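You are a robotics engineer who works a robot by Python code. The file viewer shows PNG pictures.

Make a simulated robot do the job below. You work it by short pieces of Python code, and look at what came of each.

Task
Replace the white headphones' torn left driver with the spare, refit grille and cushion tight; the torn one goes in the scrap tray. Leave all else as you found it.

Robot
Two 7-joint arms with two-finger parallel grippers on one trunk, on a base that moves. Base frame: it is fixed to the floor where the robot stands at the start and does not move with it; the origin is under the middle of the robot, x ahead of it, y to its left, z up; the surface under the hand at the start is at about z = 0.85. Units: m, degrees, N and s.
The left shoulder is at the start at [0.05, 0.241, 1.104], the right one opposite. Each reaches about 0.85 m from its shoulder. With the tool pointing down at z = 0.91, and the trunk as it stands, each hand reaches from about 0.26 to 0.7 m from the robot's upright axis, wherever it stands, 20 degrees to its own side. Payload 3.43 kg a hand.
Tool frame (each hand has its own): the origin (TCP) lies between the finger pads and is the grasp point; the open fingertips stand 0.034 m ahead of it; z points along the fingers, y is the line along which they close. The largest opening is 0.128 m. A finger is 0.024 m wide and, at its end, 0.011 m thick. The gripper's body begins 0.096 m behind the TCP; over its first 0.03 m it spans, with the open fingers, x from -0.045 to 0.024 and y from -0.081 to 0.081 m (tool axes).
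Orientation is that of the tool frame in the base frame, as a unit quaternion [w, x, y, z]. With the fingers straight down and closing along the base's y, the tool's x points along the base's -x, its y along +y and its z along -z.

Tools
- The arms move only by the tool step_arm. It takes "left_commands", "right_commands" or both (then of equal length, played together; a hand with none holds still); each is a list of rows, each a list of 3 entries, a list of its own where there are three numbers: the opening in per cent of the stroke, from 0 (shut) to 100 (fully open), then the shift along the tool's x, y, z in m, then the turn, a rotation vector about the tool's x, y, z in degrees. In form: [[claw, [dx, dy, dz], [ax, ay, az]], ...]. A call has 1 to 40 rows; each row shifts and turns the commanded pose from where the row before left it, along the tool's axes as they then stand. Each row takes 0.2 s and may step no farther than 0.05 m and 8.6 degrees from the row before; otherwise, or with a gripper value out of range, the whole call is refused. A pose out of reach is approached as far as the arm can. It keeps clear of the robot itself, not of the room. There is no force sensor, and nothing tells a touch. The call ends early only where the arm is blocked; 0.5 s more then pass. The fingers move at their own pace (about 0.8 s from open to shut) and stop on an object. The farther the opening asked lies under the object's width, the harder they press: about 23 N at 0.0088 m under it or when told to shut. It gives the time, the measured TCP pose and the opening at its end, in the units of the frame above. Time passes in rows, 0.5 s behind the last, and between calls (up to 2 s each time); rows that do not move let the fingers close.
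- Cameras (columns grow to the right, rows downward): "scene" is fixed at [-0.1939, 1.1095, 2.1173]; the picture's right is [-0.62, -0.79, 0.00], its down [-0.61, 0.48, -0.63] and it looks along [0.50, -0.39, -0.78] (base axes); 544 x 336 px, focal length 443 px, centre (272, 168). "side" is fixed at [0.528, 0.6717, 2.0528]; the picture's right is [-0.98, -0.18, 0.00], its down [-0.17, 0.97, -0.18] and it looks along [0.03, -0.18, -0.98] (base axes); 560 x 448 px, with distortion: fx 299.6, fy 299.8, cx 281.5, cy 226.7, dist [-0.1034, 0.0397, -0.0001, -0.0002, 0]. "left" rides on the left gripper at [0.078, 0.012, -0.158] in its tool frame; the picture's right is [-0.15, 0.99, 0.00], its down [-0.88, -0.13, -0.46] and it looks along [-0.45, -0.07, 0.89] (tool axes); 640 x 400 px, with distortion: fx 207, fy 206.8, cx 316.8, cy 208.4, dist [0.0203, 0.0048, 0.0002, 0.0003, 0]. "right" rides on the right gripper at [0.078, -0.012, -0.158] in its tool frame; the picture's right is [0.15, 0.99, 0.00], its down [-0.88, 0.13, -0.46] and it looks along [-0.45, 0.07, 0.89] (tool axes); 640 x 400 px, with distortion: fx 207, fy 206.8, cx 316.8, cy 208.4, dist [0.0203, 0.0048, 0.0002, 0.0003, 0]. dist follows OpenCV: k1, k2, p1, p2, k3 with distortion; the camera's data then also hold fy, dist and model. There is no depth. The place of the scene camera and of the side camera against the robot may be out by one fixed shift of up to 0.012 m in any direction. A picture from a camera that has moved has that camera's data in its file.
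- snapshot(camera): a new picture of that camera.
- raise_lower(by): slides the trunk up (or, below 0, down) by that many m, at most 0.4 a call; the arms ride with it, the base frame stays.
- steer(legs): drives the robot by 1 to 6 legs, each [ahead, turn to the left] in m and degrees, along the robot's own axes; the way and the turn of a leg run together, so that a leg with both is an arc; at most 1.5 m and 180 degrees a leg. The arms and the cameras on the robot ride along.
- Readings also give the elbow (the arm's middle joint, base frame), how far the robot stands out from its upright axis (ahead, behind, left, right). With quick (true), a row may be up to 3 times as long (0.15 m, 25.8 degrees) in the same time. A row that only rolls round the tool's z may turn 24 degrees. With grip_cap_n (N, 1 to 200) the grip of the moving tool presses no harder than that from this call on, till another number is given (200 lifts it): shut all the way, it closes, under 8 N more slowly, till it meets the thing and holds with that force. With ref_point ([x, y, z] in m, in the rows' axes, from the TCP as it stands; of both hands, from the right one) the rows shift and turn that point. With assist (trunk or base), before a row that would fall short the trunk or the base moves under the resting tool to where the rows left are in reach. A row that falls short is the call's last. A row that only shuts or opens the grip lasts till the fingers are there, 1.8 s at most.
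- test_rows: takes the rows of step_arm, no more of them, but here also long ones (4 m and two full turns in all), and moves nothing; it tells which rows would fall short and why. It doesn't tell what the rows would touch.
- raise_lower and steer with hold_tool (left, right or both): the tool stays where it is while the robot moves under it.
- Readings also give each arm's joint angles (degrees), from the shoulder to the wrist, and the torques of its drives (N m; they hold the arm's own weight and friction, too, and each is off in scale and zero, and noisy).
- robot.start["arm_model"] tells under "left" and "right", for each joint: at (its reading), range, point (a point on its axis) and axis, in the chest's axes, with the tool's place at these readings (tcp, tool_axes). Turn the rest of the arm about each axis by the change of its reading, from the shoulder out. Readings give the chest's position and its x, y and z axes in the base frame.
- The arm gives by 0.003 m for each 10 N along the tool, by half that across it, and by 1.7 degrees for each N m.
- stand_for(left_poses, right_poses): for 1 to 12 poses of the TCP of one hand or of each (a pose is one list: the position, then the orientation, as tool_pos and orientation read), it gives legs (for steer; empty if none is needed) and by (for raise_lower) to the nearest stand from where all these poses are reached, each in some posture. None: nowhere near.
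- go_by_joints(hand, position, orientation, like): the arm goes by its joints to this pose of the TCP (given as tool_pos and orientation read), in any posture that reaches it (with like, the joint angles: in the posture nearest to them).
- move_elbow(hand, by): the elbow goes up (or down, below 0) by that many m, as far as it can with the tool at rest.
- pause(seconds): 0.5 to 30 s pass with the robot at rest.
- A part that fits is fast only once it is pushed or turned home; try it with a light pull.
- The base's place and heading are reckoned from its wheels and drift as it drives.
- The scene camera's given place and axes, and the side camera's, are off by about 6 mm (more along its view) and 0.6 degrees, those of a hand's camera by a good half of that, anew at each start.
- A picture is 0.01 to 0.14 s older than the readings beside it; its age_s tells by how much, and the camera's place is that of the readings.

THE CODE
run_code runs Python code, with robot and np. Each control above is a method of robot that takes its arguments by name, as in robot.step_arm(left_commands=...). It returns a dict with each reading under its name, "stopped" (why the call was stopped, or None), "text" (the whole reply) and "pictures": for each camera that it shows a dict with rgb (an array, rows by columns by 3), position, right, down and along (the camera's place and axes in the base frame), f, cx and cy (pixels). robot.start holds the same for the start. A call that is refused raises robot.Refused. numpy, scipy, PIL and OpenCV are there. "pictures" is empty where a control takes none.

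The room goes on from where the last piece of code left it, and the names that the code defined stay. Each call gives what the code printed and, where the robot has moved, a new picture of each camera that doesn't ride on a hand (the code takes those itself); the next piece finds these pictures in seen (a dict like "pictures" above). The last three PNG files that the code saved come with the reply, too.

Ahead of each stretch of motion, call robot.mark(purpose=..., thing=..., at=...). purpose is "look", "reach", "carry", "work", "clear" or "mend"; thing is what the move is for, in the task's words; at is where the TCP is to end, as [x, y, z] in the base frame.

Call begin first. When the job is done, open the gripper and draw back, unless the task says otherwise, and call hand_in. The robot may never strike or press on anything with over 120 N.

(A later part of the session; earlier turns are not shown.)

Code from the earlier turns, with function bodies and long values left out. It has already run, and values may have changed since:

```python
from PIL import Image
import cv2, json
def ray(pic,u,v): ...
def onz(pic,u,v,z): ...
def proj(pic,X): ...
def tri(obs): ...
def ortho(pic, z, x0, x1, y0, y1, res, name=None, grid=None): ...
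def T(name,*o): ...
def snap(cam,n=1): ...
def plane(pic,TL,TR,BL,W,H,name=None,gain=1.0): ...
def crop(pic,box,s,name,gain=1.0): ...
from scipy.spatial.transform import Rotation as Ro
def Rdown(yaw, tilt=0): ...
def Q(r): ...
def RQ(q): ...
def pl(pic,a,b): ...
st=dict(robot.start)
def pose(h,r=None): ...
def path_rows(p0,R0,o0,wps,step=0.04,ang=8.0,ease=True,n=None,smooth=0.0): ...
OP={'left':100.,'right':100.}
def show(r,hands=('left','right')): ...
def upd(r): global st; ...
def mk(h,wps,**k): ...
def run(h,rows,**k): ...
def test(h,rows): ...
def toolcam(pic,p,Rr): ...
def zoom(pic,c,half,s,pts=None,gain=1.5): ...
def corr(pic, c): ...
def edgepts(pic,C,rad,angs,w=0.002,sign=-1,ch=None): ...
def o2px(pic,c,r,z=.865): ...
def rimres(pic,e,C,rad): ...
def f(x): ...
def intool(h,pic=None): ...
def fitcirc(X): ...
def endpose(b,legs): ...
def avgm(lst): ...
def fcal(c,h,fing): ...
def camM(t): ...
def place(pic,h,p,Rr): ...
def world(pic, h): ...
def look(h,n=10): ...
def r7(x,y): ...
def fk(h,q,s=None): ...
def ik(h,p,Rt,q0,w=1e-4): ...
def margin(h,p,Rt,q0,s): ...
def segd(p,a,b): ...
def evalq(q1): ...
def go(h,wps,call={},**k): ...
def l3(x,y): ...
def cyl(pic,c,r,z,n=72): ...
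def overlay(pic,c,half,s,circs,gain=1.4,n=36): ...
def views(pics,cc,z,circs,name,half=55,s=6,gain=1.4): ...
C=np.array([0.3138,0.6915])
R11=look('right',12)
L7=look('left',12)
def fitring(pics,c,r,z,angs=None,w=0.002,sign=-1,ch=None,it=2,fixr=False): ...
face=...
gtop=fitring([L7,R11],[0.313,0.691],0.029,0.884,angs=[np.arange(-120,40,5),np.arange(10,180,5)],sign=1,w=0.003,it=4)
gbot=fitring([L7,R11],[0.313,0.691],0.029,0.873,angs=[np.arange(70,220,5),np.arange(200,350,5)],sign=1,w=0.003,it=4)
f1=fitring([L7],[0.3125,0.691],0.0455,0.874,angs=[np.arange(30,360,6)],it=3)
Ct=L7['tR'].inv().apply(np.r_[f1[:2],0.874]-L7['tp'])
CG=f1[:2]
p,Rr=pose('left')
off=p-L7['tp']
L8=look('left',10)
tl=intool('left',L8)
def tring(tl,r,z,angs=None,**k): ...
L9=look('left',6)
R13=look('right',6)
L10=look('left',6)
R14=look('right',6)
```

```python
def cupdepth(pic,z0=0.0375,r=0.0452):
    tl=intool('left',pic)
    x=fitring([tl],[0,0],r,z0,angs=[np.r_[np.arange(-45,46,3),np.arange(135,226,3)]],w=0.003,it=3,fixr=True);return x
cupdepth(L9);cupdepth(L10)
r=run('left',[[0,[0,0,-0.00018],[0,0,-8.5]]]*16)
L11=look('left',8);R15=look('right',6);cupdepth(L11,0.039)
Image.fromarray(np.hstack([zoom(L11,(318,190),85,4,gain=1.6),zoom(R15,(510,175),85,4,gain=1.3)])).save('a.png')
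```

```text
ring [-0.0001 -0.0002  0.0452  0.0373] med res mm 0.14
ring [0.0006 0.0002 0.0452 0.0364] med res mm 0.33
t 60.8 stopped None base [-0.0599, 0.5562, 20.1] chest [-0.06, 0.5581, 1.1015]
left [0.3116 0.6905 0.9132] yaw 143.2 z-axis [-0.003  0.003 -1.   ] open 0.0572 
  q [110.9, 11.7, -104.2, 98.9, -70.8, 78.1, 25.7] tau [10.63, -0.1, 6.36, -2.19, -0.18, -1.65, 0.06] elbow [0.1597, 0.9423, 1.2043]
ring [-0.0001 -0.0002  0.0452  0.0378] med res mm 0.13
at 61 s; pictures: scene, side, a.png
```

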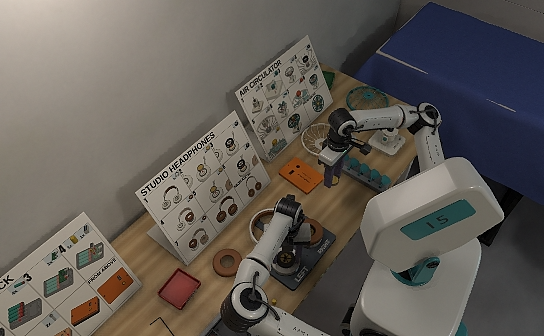

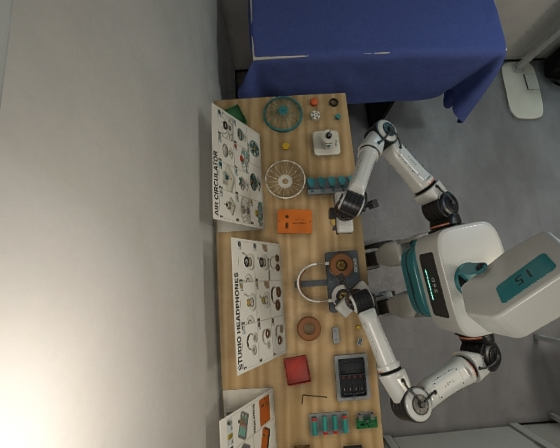

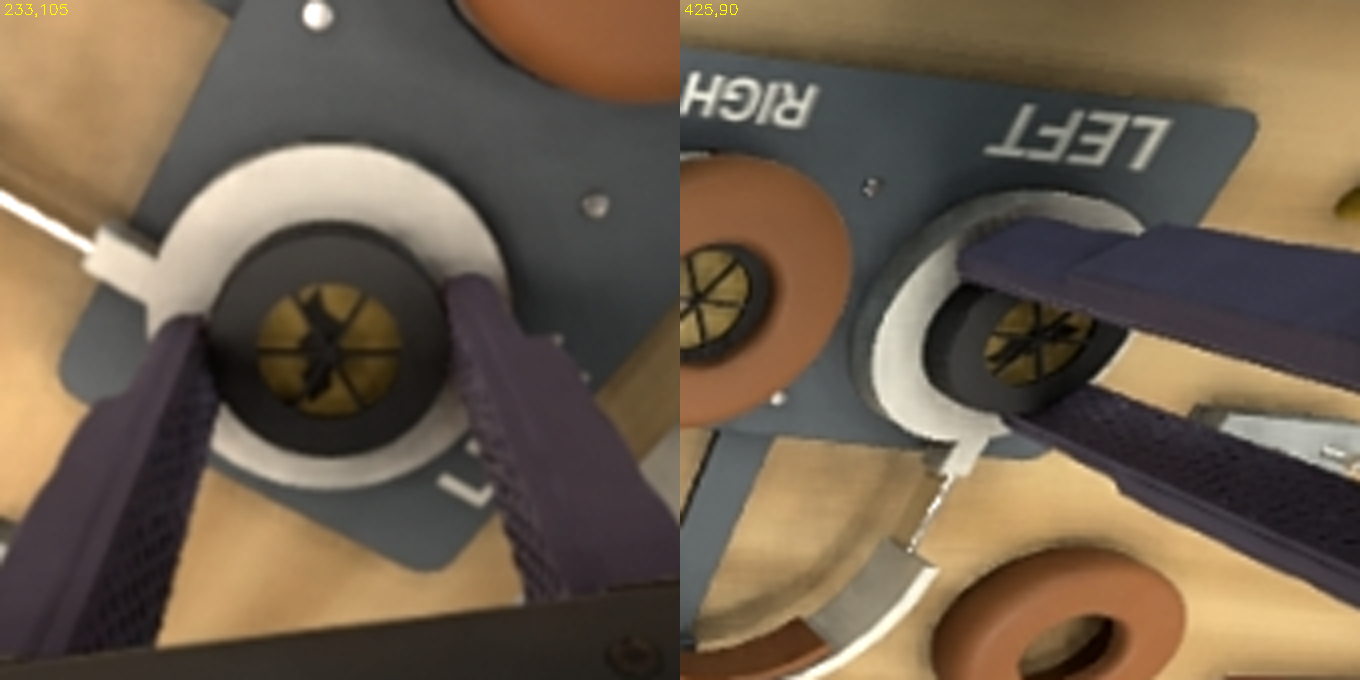

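```python
def wrows(h,steps,o=None):
    # steps: (world shift, yaw change) per row, turned into the tool's axes
    p,Rr=pose(h);rows=[]
    for d,a in steps:
        rows.append([OP[h] if o is None else o,[float(v) for v in Rr.inv().apply(d)],[0,0,-float(a)]]);Rr=Rr*Ro.from_euler('z',-a,degrees=True)
    return rows
rows=wrows('left',[(np.array([-0.0004,0.0007,0.0016])/15,8.5)]*15);test('left',rows)
r=run('left',rows)
L12=look('left',8);R16=look('right',6);cupdepth(L12,0.039)
Image.fromarray(np.hstack([zoom(L12,(318,190),85,4,gain=1.6),zoom(R16,(510,175),85,4,gain=1.3)])).save('a.png')
```

```text
15 every row is in reach
t 64.1 stopped None base [-0.0599, 0.5562, 20.1] chest [-0.0594, 0.5562, 1.1037]
left [0.313  0.6906 0.9156] yaw -89.4 z-axis [-0.004 -0.004 -1.   ] open 0.0572 
  q [123.8, 6.8, -118.6, 98.8, -56.6, 65.1, 146.0] tau [9.87, 1.73, 4.37, -2.69, -0.03, -0.23, 0.03] elbow [0.1445, 0.9095, 1.2687]
ring [-0.0002 -0.0003  0.0452  0.0396] med res mm 0.16
at 64 s; pictures: scene, side, a.png
```

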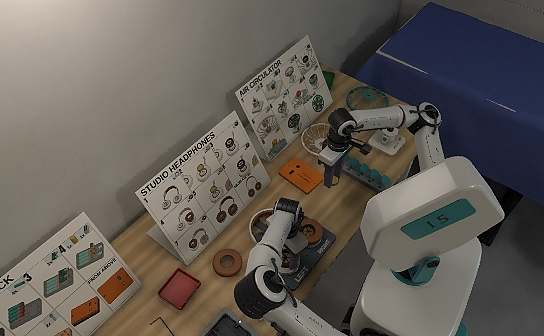

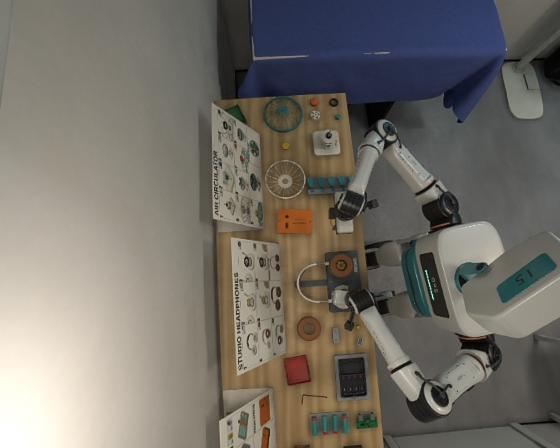

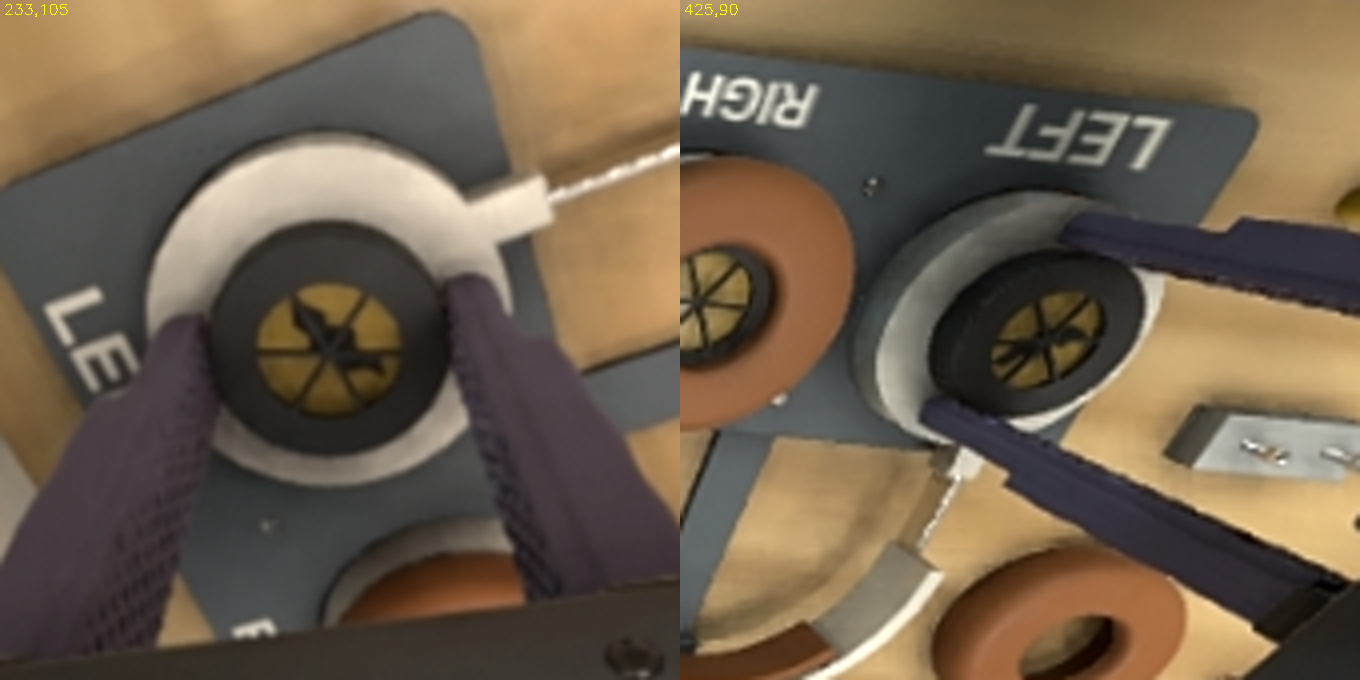

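```python
def samecam(pic,ref):
    q=dict(ref);q['rgb']=pic['rgb'];return q
def shift(a,b,box):
    x0,y0,x1,y1=box
    A=cv2.cvtColor(a['rgb'],cv2.COLOR_RGB2GRAY).astype(np.float32);B=cv2.cvtColor(b['rgb'],cv2.COLOR_RGB2GRAY).astype(np.float32)
    W=np.array([[1,0,x0],[0,1,y0]],np.float32)
    cc,W=cv2.findTransformECC(A[y0:y1,x0:x1],B,W,cv2.MOTION_TRANSLATION,(3,100,1e-6),None,1);return np.round([W[0,2]-x0,W[1,2]-y0,cc],2)
for p in (R13,R14,R15,R16): print('jig shift',shift(R11,p,(410,100,480,125)))
for nm,p,z in (('tight',R11,0.885),('180',R15,0.886),('309',R16,0.889)):
    print(nm);fitring([samecam(p,R11)],[0.3145,0.691],0.0167,z,ch=[1,0,-0.7],it=3,angs=[np.arange(-30,150,5)] if nm=='180' else None)
Image.fromarray(np.hstack([zoom(p,(514,175),36,9,gain=2.2) for p in (R11,R16)])).save('a.png')
```

```text
jig shift [-0.05  0.07  0.98]
jig shift [-0.26  0.18  0.92]
jig shift [-0.26  0.05  0.97]
jig shift [-0.12  0.03  0.97]
tight
ring [0.3153 0.6896 0.0158 0.885 ] med res mm 0.44
180
ring [0.3157 0.6896 0.016  0.886 ] med res mm 0.27
309
ring [0.3155 0.6892 0.0161 0.889 ] med res mm 0.28
at 64 s; pictures: a.png
```

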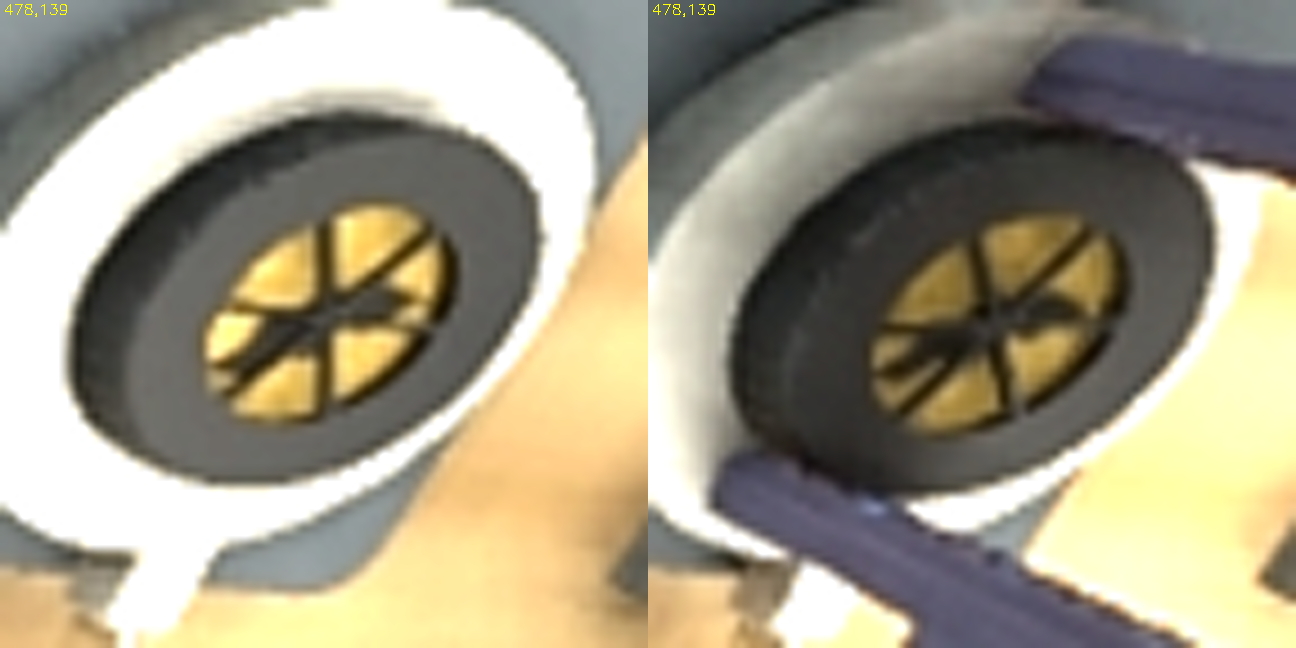

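```python
r=run('left',[[0,[0,0,-0.002],[0,0,0]]]*3)
L13=look('left',6);R17=look('right',6);cupdepth(L13,0.047)
fitring([samecam(R17,R11)],[0.3145,0.691],0.0167,0.895,ch=[1,0,-0.7],it=3)
Image.fromarray(np.hstack([zoom(L13,(318,190),85,4,gain=1.6),zoom(R17,(510,175),85,4,gain=1.3)])).save('a.png')
```

```text
t 65.0 stopped None base [-0.0599, 0.5562, 20.1] chest [-0.0593, 0.5561, 1.1036]
left [0.3129 0.689  0.9223] yaw -89.5 z-axis [-0.004 -0.001 -1.   ] open 0.0572 
  q [124.3, 6.9, -118.1, 98.6, -56.1, 66.0, 145.5] tau [10.34, 1.75, 4.57, -3.06, -0.09, 0.07, 0.04] elbow [0.1404, 0.9108, 1.2718]
ring [0.0024 0.0003 0.0452 0.0379] med res mm 0.43
ring [0.3152 0.6896 0.0163 0.895 ] med res mm 0.29
at 65 s; pictures: scene, side, a.png
```

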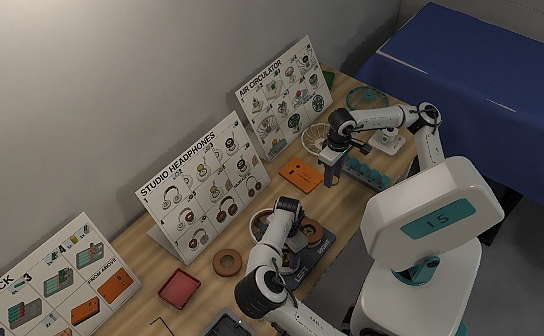

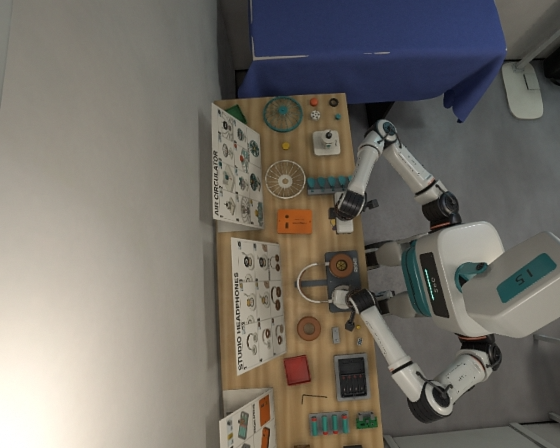

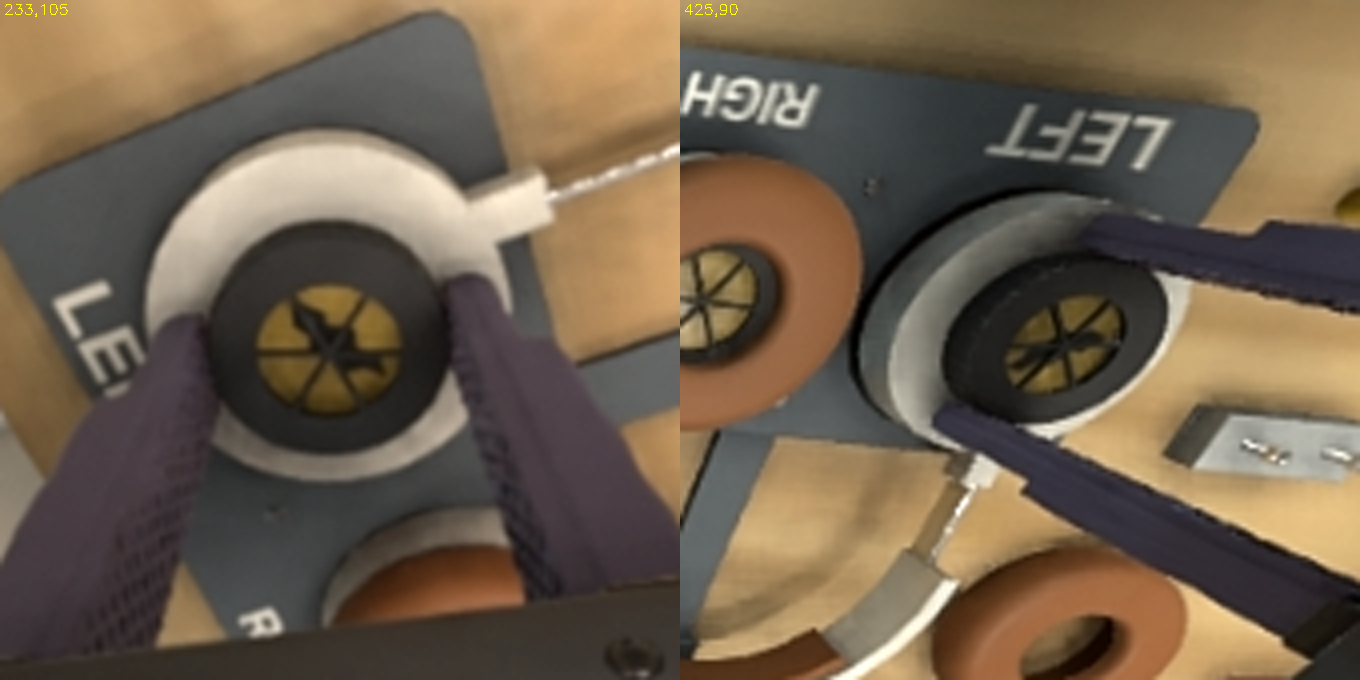

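```python
robot.mark(purpose='mend',thing='headphones',at=[*CG,0.913])
r=run('left',[[0,[0,0,d],[0,0,0]] for d in (0.003,0.003,0.002,0.001)])
L14=look('left',6);R18=look('right',8);cupdepth(L14,0.040)
fitring([samecam(R18,R11)],[0.3145,0.691],0.0167,0.887,ch=[1,0,-0.7],it=3)
for p in (R13,R14,R15,R16,R17,R18): print('band',shift(R11,p,(466,222,492,250)),'right cup',shift(R11,p,(405,125,468,195)))
Image.fromarray(np.hstack([zoom(L14,(318,190),85,4,gain=1.6),zoom(R18,(510,175),85,4,gain=1.3)])).save('a.png')
```

```text
t 66.0 stopped None base [-0.0599, 0.5562, 20.1] chest [-0.0594, 0.5562, 1.1036]
left [0.3134 0.6908 0.9127] yaw -89.5 z-axis [-0.003 -0.008 -1.   ] open 0.0572 
  q [123.6, 6.8, -118.7, 98.9, -56.9, 64.8, 145.9] tau [9.69, 0.97, 4.3, -2.57, -0.11, -0.18, 0.04] elbow [0.1431, 0.9087, 1.2672]
ring [-0.0002 -0.0001  0.0452  0.0388] med res mm 0.16
ring [0.3158 0.6894 0.016  0.887 ] med res mm 0.53
band [ 0.11 -0.06  0.96] right cup [-0.17 -0.03  0.99]
band [-0.05  0.21  0.94] right cup [-0.37  0.29  0.96]
band [-0.02  0.15  0.96] right cup [-0.36  0.11  0.97]
band [1.27 1.24 0.92] right cup [0.15 0.67 0.98]
Traceback (most recent call last):
  File "code41", line 6, in <module>
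    for p in (R13,R14,R15,R16,R17,R18): print('band',shift(R11,p,(466,222,492,250)),'right cup',shift(R11,p,(405,125,468,195)))
                                                     ~~~~~^^^^^^^^^^^^^^^^^^^^^^^^^
  File "code39", line 8, in shift
    cc,W=cv2.findTransformECC(A[y0:y1,x0:x1],B,W,cv2.MOTION_TRANSLATION,(3,100,1e-6),None,1);return np.round([W[0,2]-x0,W[1,2]-y0,cc],2)
         ~~~~~~~~~~~~~~~~~~~~^^^^^^^^^^^^^^^^^^^^^^^^^^^^^^^^^^^^^^^^^^^^^^^^^^^^^^^^^^^^^^^
cv2.error: OpenCV(4.12.0) /io/opencv/modules/video/src/ecc.cpp:589: error: (-7:Iterations do not converge) The algorithm stopped before its convergence. The correlation is going to be minimized. Images may be uncorrelated or non-overlapped in function 'findTransformECC'
at 66 s; pictures: scene, side
```

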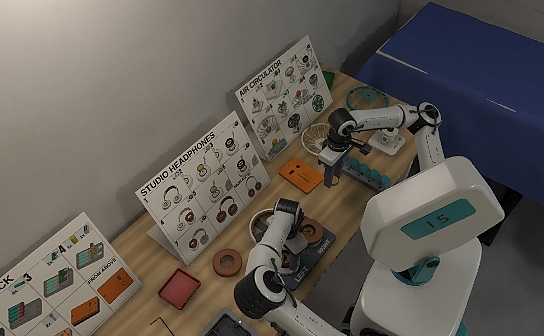

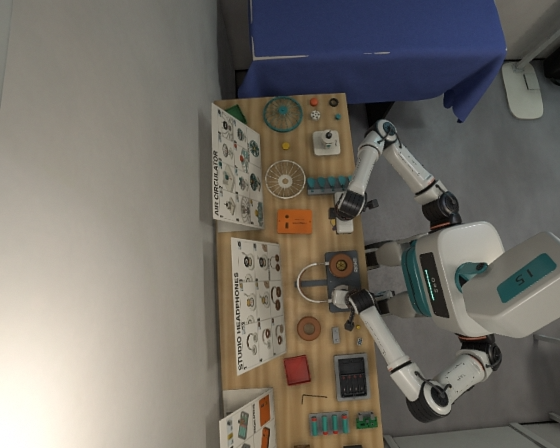

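```python
print('band',shift(R11,R18,(466,222,492,250)),'right cup',shift(R11,R18,(405,125,468,195)))
Image.fromarray(np.hstack([zoom(p,(480,185),90,4,gain=1.3) for p in (R11,R18)])).save('a.png')
```

```text
band [-0.01  0.48  0.94] right cup [0.11 0.21 0.98]
at 66 s; pictures: a.png
```

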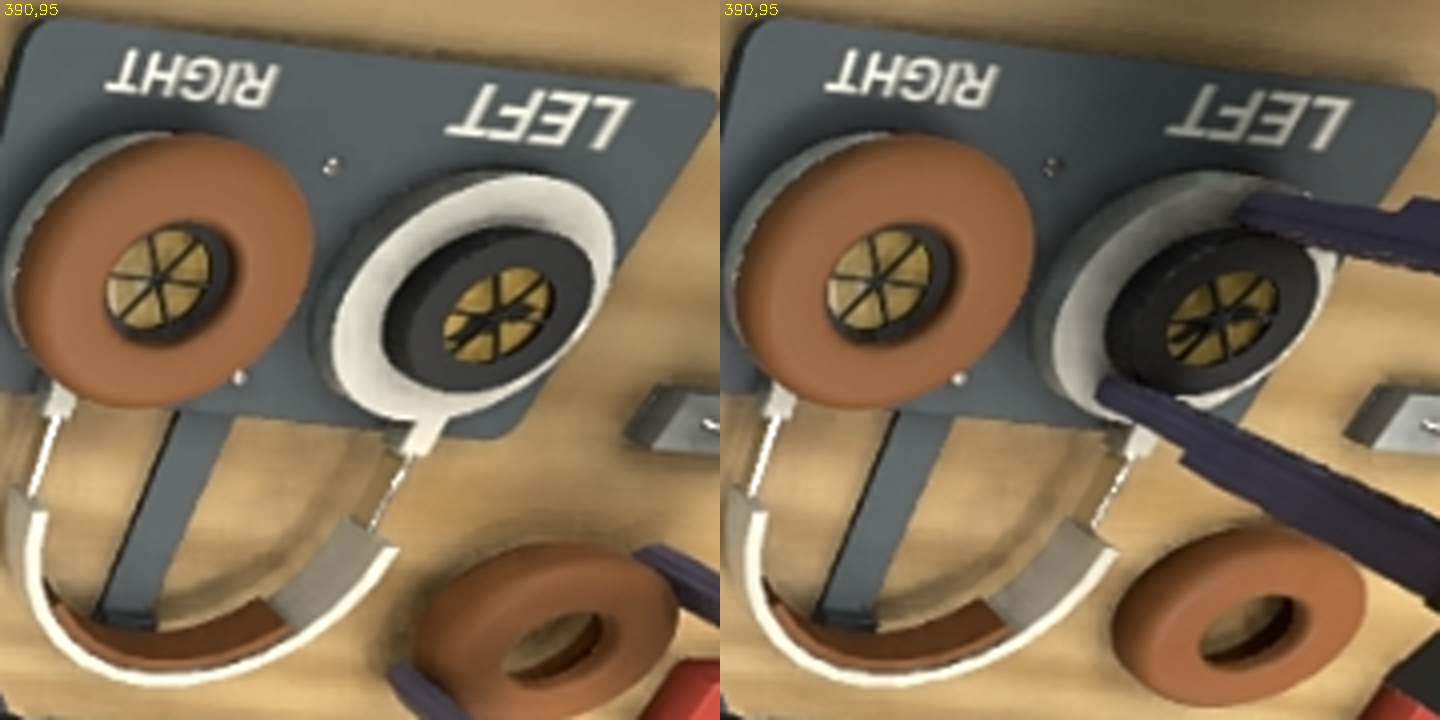

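```python
robot.mark(purpose='work',thing='left grille',at=[*CG,0.915])
def roll(total,o,mx=23.5):
    # total: yaw change (anticlockwise from above is +)
    n=int(np.ceil(abs(total)/mx+1));w=np.ones(n);w[0]=w[-1]=0.5;w=w/w.sum()*total
    return [[o,[0,0,0],[0,0,-float(a)]] for a in w]
rows=[[56,[0,0,0],[0,0,0]]]+roll(-310,56);test('left',rows)
r=run('left',rows)
L15=look('left',8);cupdepth(L15,0.039);tring(intool('left',L15),0.0166,0.0265,ch=[1,0,-0.5],it=3)
Image.fromarray(overlay(intool('left',L15),(316,190),62,8,[([0,0],0.0455,0.039),([0,0],0.029,0.0265),([0,0],0.017,0.0265)])).save('a.png')
```

```text
16 every row is in reach
t 69.9 stopped None base [-0.0599, 0.5562, 20.1] chest [-0.0604, 0.5562, 1.099]
left [0.3133 0.6911 0.9126] yaw -39.6 z-axis [-0.006 -0.004 -1.   ] open 0.072 
  q [99.6, 13.4, -91.6, 98.7, -80.4, 89.1, -154.7] tau [10.22, -0.31, 5.41, -0.76, -0.05, -0.05, 0.04] elbow [0.1693, 0.9556, 1.1525]
ring [-0.0006  0.0002  0.0452  0.0384] med res mm 0.12
ring [-0.0003  0.0003  0.0164  0.0265] med res mm 0.29
at 70 s; pictures: scene, side, a.png
```

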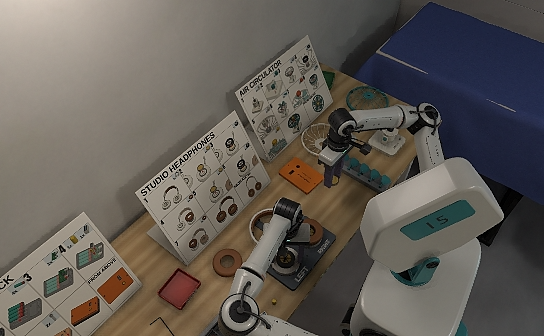

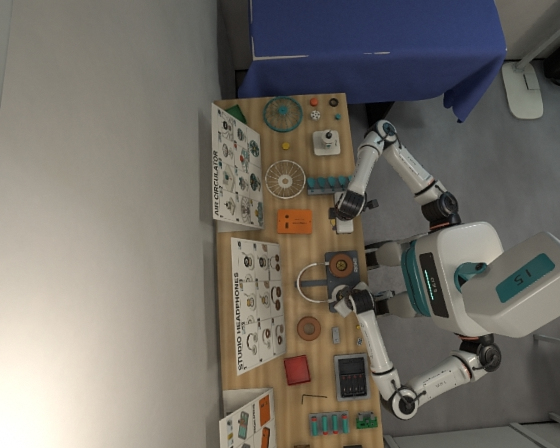

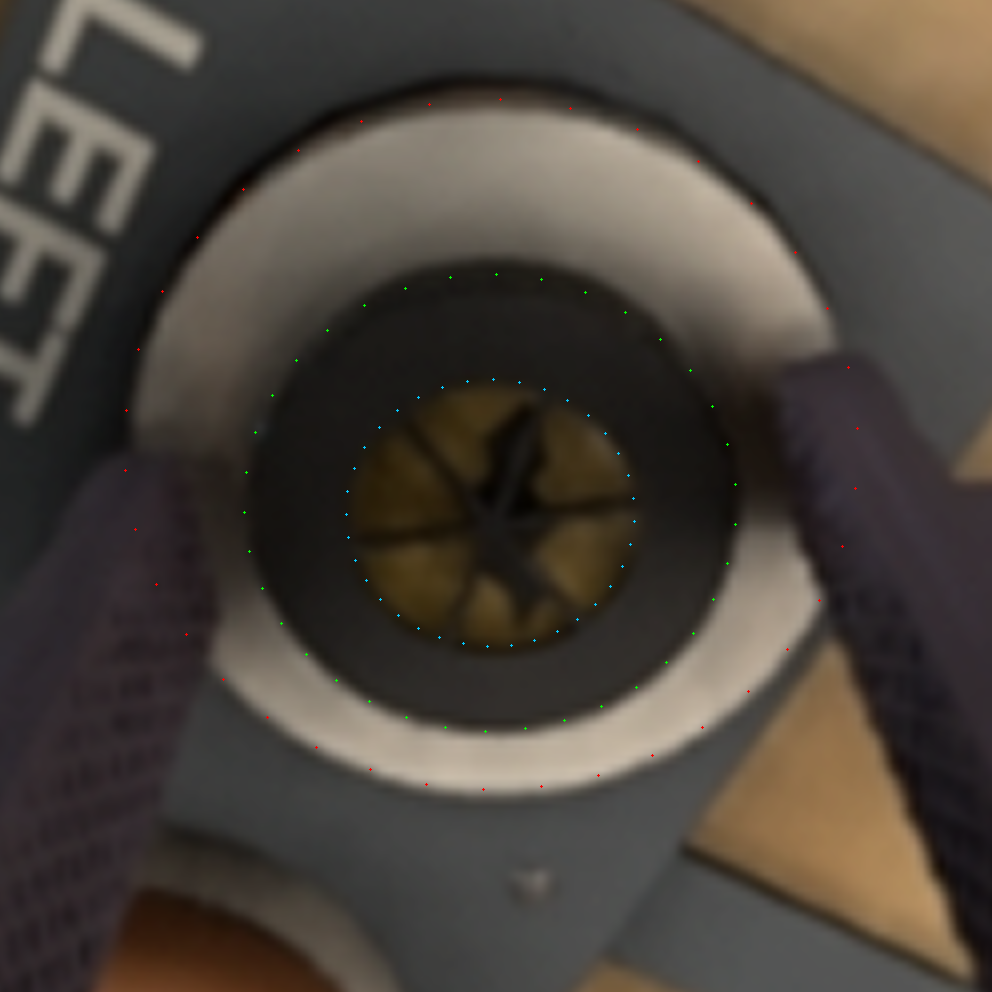

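```python
def state(tag):
    a=look('left',8);b=look('right',8);print(tag,'cup in tool:');cupdepth(a,0.040)
    try: print('band',shift(R11,b,(466,222,492,250)))
    except Exception: print('band moved')
    Image.fromarray(np.hstack([zoom(a,(318,190),85,4,gain=1.6),zoom(b,(510,175),85,4,gain=1.3)])).save('a.png');return a,b
r=run('left',[[0,[0,0,0],[0,0,0]]]+[[0,[0,0,-0.0001],[0,0,-8.5]]]*20)
L16,R19=state('479')
```

```text
t 75.0 stopped None base [-0.0599, 0.5562, 20.1] chest [-0.0612, 0.5563, 1.1017]
left [0.3123 0.6892 0.9154] yaw 130.6 z-axis [ 0.001  0.002 -1.   ] open 0.0572 
  q [109.2, 12.2, -102.2, 99.0, -72.5, 79.7, 13.5] tau [10.42, 0.14, 5.73, -1.94, -0.04, -0.23, -0.05] elbow [0.1626, 0.9451, 1.1983]
479 cup in tool:
ring [-0.0007 -0.0001  0.0452  0.0389] med res mm 0.14
band [0.29 0.44 0.96]
at 75 s; pictures: scene, side, a.png
```

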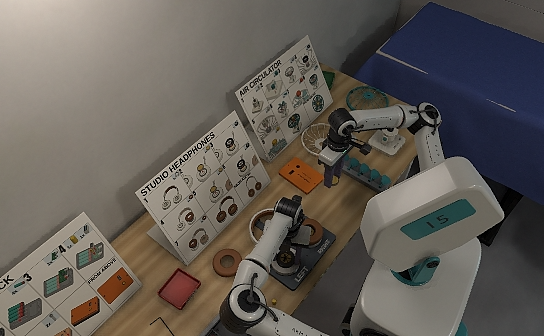

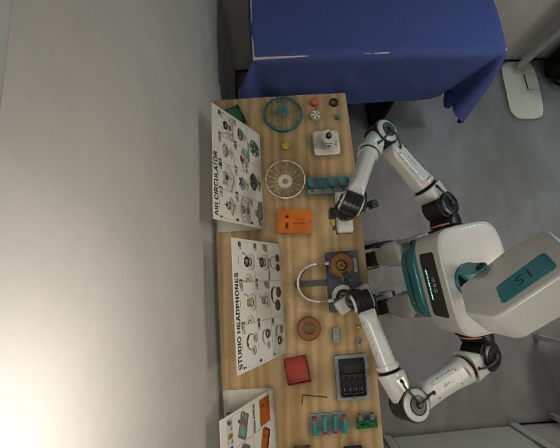

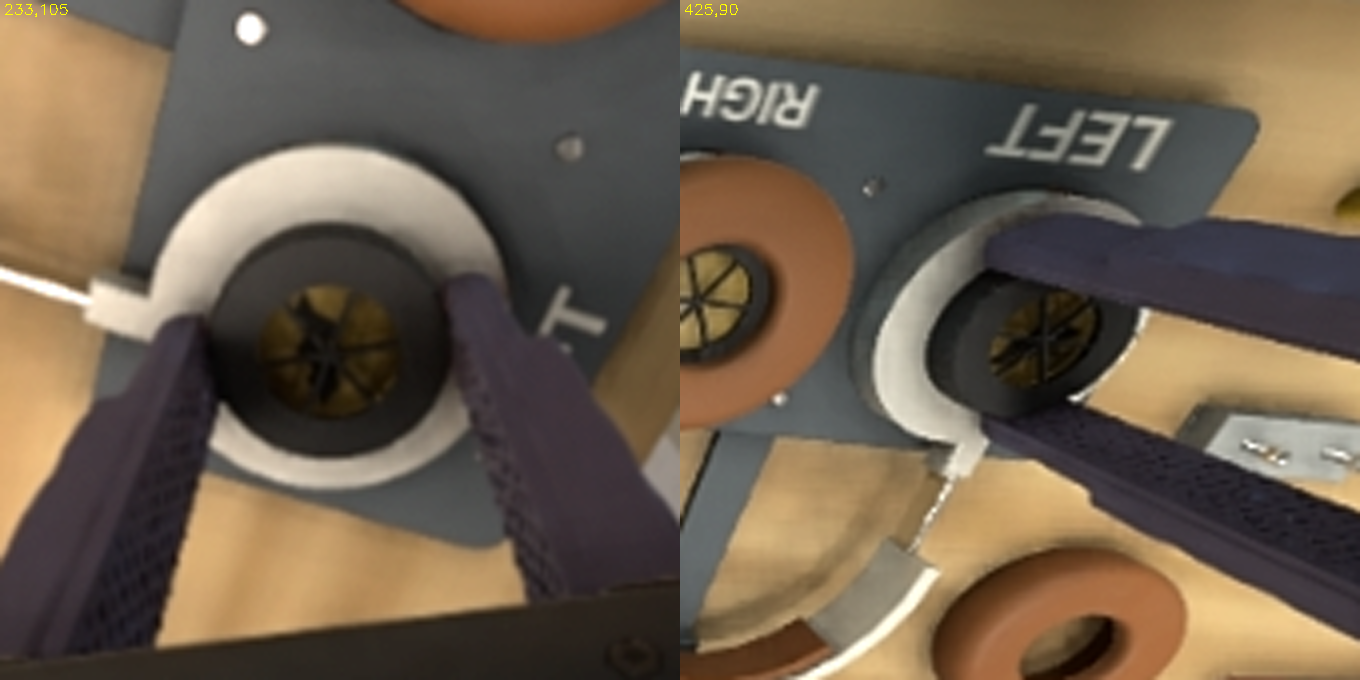

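```python
r=run('left',[[0,[0,0,-0.0001],[0,0,-8.5]]]*17)
L17,R20=state('623')
```

```text
t 78.9 stopped None base [-0.0599, 0.5562, 20.1] chest [-0.0589, 0.5574, 1.1029]
left [0.3126 0.6892 0.9163] yaw -84.7 z-axis [-0.004 -0.002 -1.   ] open 0.0572 
  q [124.4, 6.6, -119.0, 98.8, -55.9, 64.9, 150.2] tau [9.82, 1.08, 4.42, -2.81, 0.01, -0.41, 0.03] elbow [0.1411, 0.9078, 1.2697]
623 cup in tool:
ring [-0.0007 -0.0002  0.0452  0.0406] med res mm 0.16
band [1.34 1.24 0.93]
at 79 s; pictures: scene, side, a.png
```

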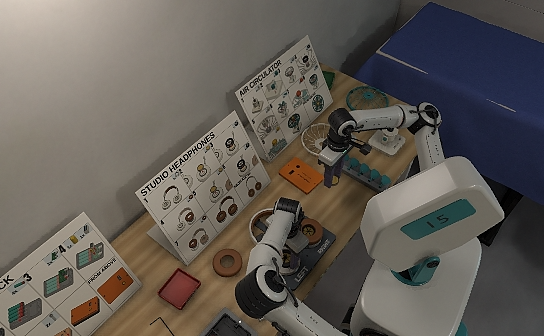

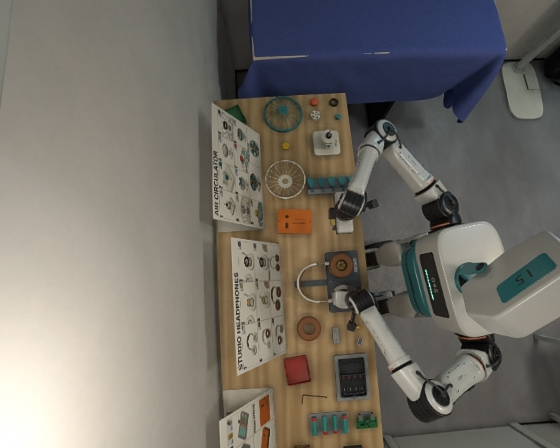

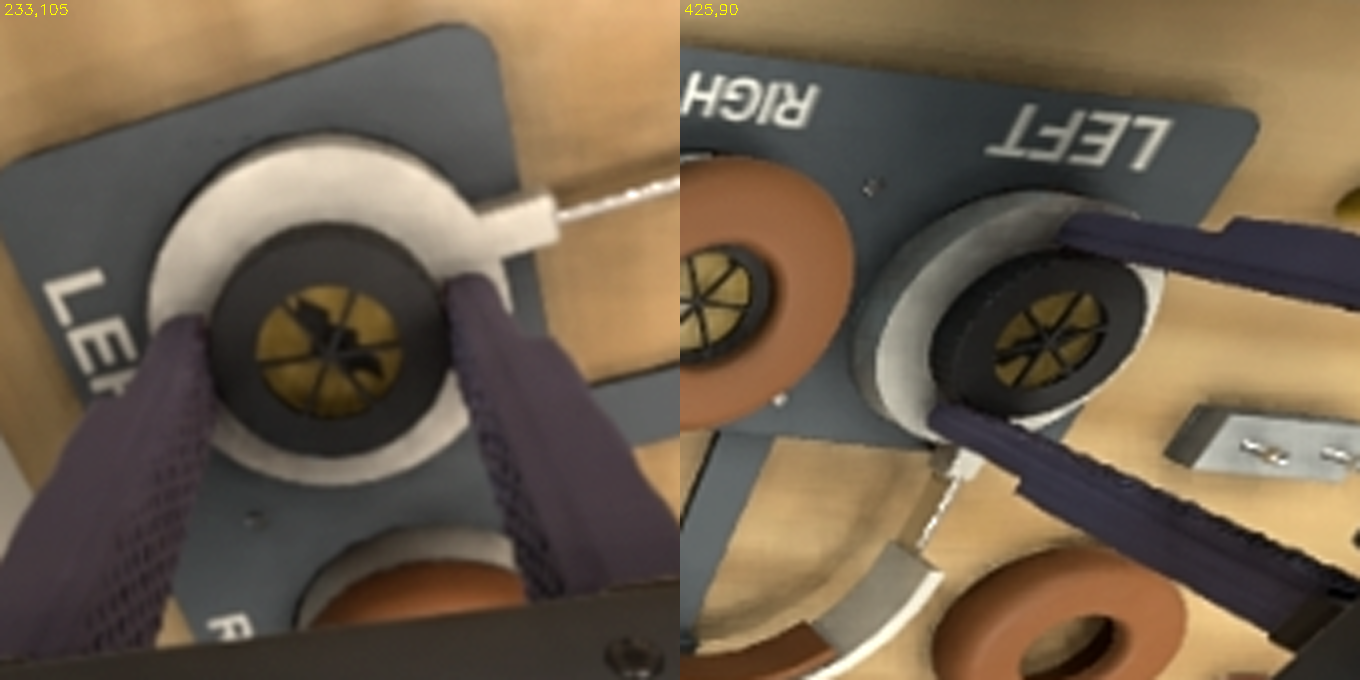

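```python
rows=[[0,[0,0,0.0025],[0,0,0]],[56,[0,0,0],[0,0,0]]]+roll(-314,56)
r=run('left',rows)
L18,R21=state('rewound')
```

```text
t 82.9 stopped None base [-0.0599, 0.5562, 20.1] chest [-0.0596, 0.558, 1.1047]
left [0.3129 0.69   0.9139] yaw -39.2 z-axis [ 0.002 -0.007 -1.   ] open 0.0714 
  q [99.0, 13.6, -91.7, 99.2, -81.2, 88.7, -154.0] tau [10.01, 0.24, 5.6, -0.73, -0.03, -0.13, 0.06] elbow [0.1699, 0.9544, 1.1505]
rewound cup in tool:
ring [-0.0002 -0.0001  0.0452  0.039 ] med res mm 0.16
band [0.19 0.42 0.95]
at 83 s; pictures: scene, side, a.png
```

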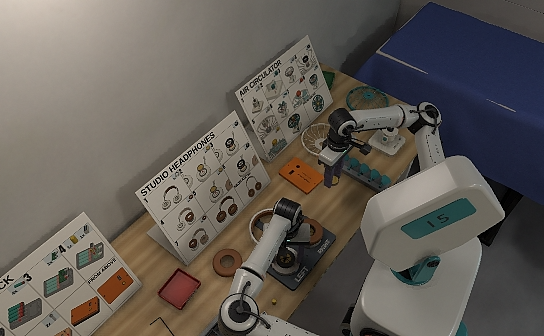

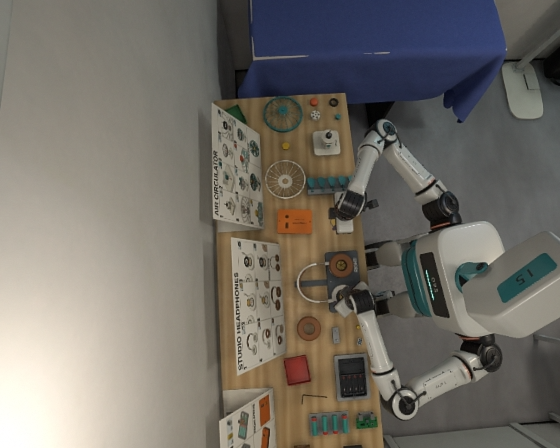

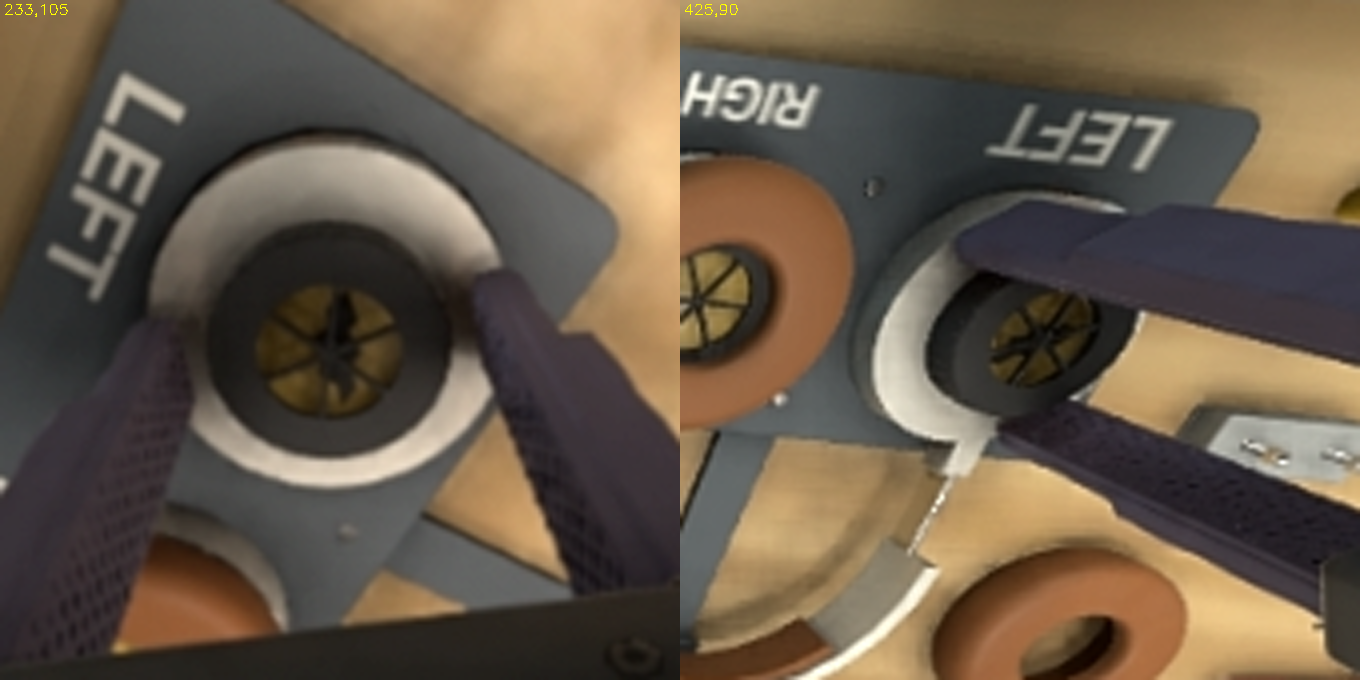

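```python
r=run('left',[[0,[0,0,0],[0,0,0]]]+[[0,[0,0,-0.00012],[0,0,-8.5]]]*20)
L19,R22=state('793')
```

```text
t 87.9 stopped None base [-0.0599, 0.5562, 20.1] chest [-0.0599, 0.5567, 1.1019]
left [0.3125 0.6897 0.9154] yaw 131.1 z-axis [-0.004  0.002 -1.   ] open 0.0573 
  q [109.6, 12.1, -102.4, 98.8, -71.9, 79.7, 13.7] tau [10.63, 0.28, 6.15, -2.48, -0.07, -0.96, 0.04] elbow [0.16, 0.9428, 1.2024]
793 cup in tool:
ring [-0.0004 -0.0001  0.0452  0.0402] med res mm 0.14
band [-0.    0.32  0.96]
at 88 s; pictures: scene, side, a.png
```

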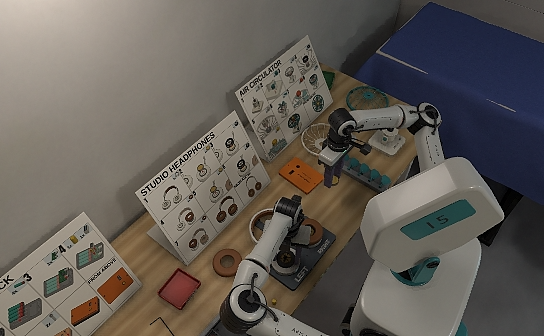

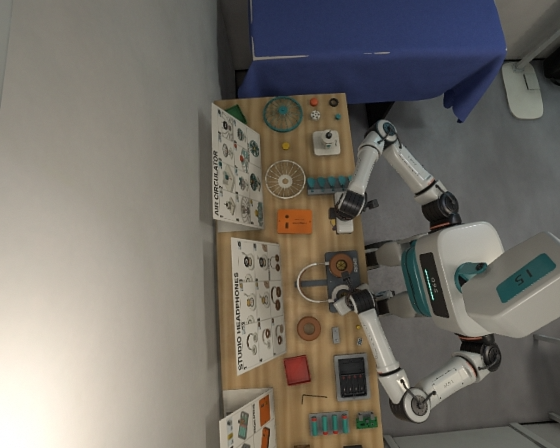

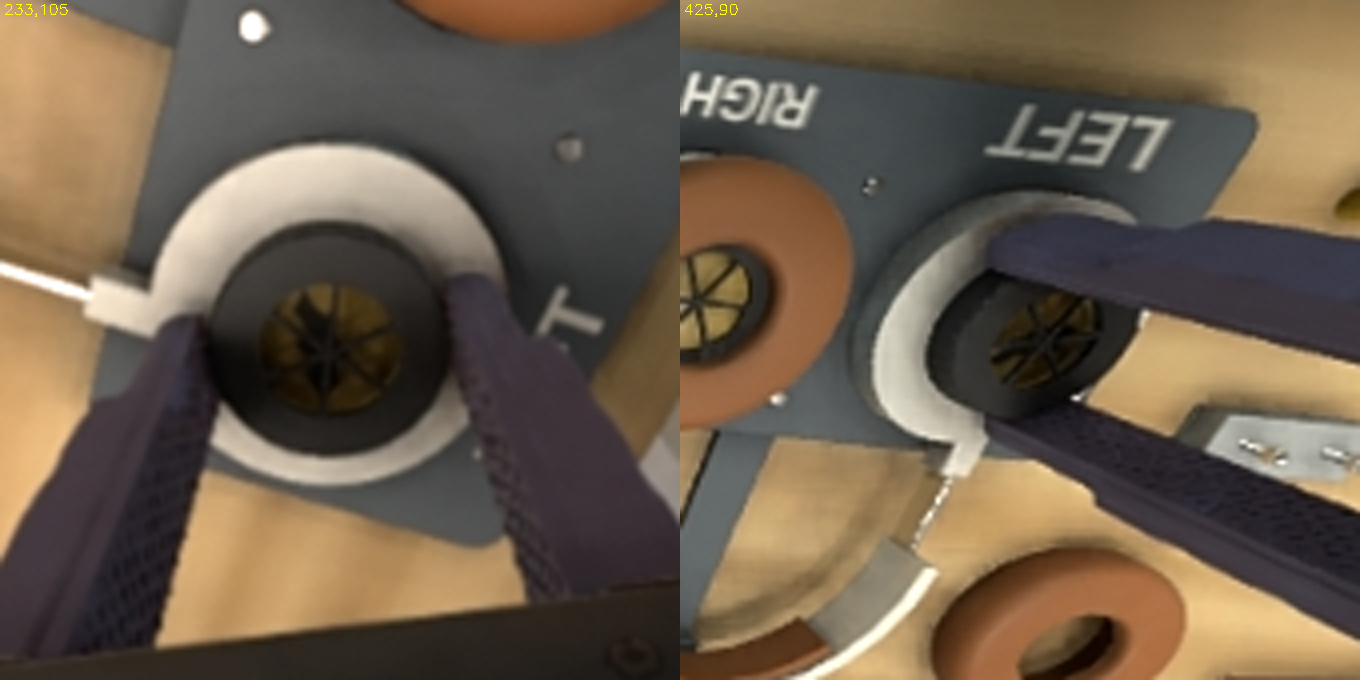

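```python
r=run('left',wrows('left',[(np.array([-0.0002,0.0004,0.0011])/17,8.5)]*17))
L20,R23=state('937')
```

```text
t 91.7 stopped None base [-0.0599, 0.5562, 20.1] chest [-0.0599, 0.5569, 1.1036]
left [0.313  0.69   0.9177] yaw -84.6 z-axis [-0.007  0.001 -1.   ] open 0.0573 
  q [123.9, 6.8, -118.3, 98.5, -56.4, 65.7, 150.7] tau [10.27, 1.33, 4.49, -3.09, 0.02, -0.25, 0.04] elbow [0.1448, 0.9086, 1.2661]
937 cup in tool:
ring [-0.0005 -0.0003  0.0452  0.042 ] med res mm 0.14
band [1.35 1.16 0.93]
at 92 s; pictures: scene, side, a.png
```

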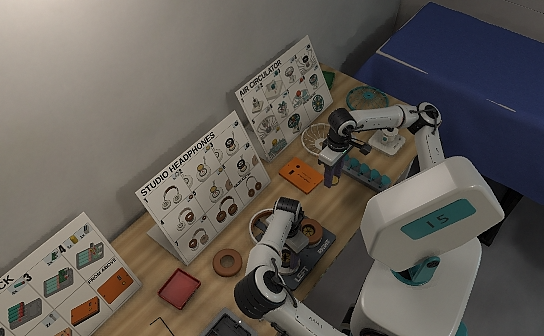

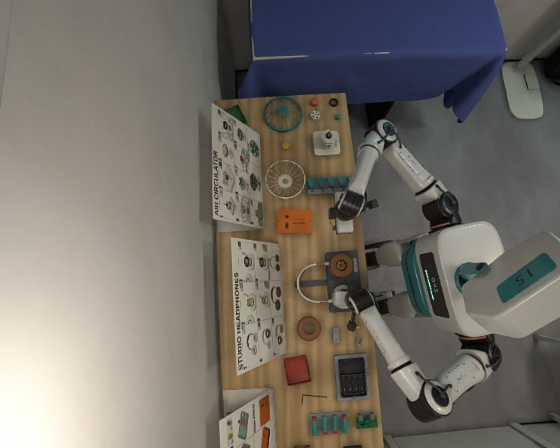

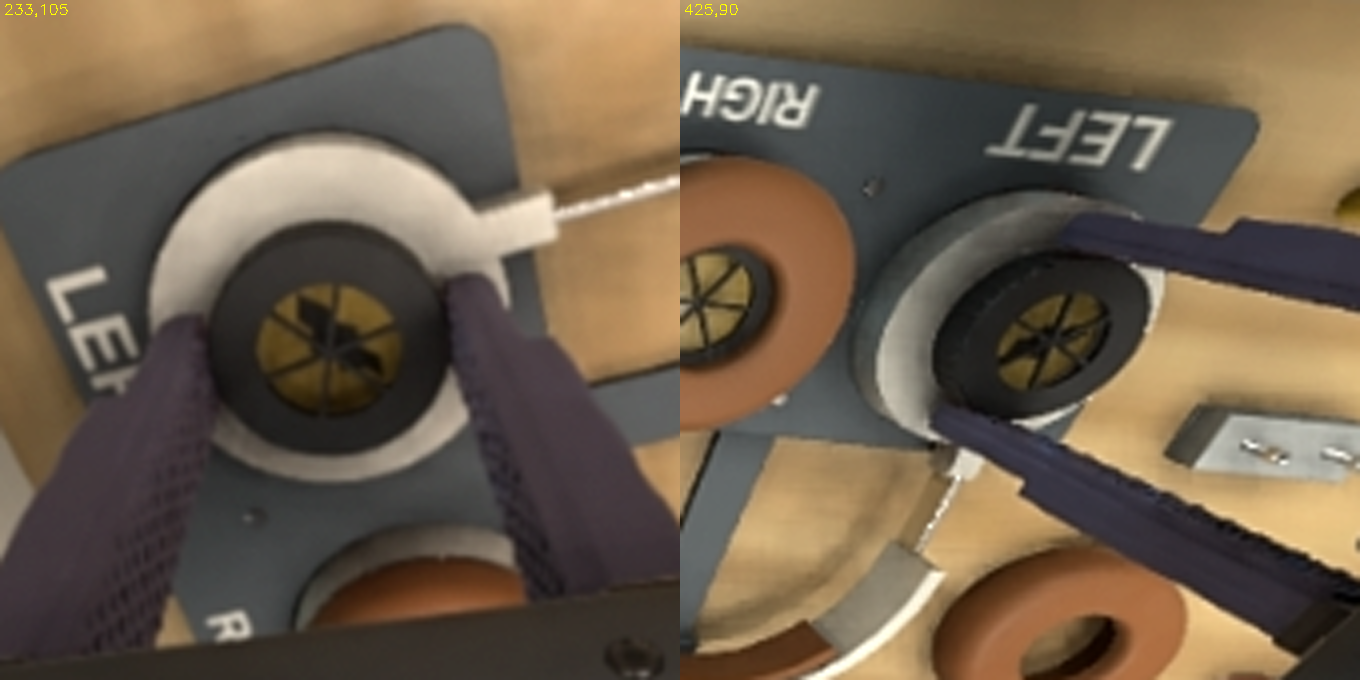

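```python
rows=[[0,[0,0,0.0022],[0,0,0]],[56,[0,0,0],[0,0,0]]]+roll(-314,56)
r=run('left',rows)
L21,R24=state('rewound')
r=run('left',[[0,[0,0,0],[0,0,0]]]+[[0,[0,0,-0.00012],[0,0,-8.5]]]*22)
L22,R25=state('1124')
```

```text
t 95.6 stopped None base [-0.0599, 0.5562, 20.1] chest [-0.06, 0.5573, 1.1008]
left [0.3133 0.6899 0.916 ] yaw -38.5 z-axis [-0.004 -0.005 -1.   ] open 0.0711 
  q [99.3, 13.4, -91.3, 98.7, -80.6, 89.3, -153.7] tau [9.84, -0.04, 5.46, -1.04, -0.07, 0.03, 0.01] elbow [0.1685, 0.9529, 1.1497]
rewound cup in tool:
ring [-0.0002 -0.0001  0.0452  0.0412] med res mm 0.16
band [0.2  0.14 0.96]
t 101.0 stopped None base [-0.0599, 0.5562, 20.1] chest [-0.0607, 0.5573, 1.1]
left [0.3126 0.6891 0.9178] yaw 148.7 z-axis [-0.005  0.004 -1.   ] open 0.0572 
  q [110.9, 11.8, -103.4, 98.5, -70.5, 79.0, 31.0] tau [10.31, -0.04, 5.56, -2.31, -0.12, -1.16, 0.03] elbow [0.1588, 0.9412, 1.2077]
1124 cup in tool:
ring [-0.0008 -0.0004  0.0452  0.0432] med res mm 0.15
band [-0.07  0.05  0.95]
at 101 s; pictures: scene, side, a.png
```

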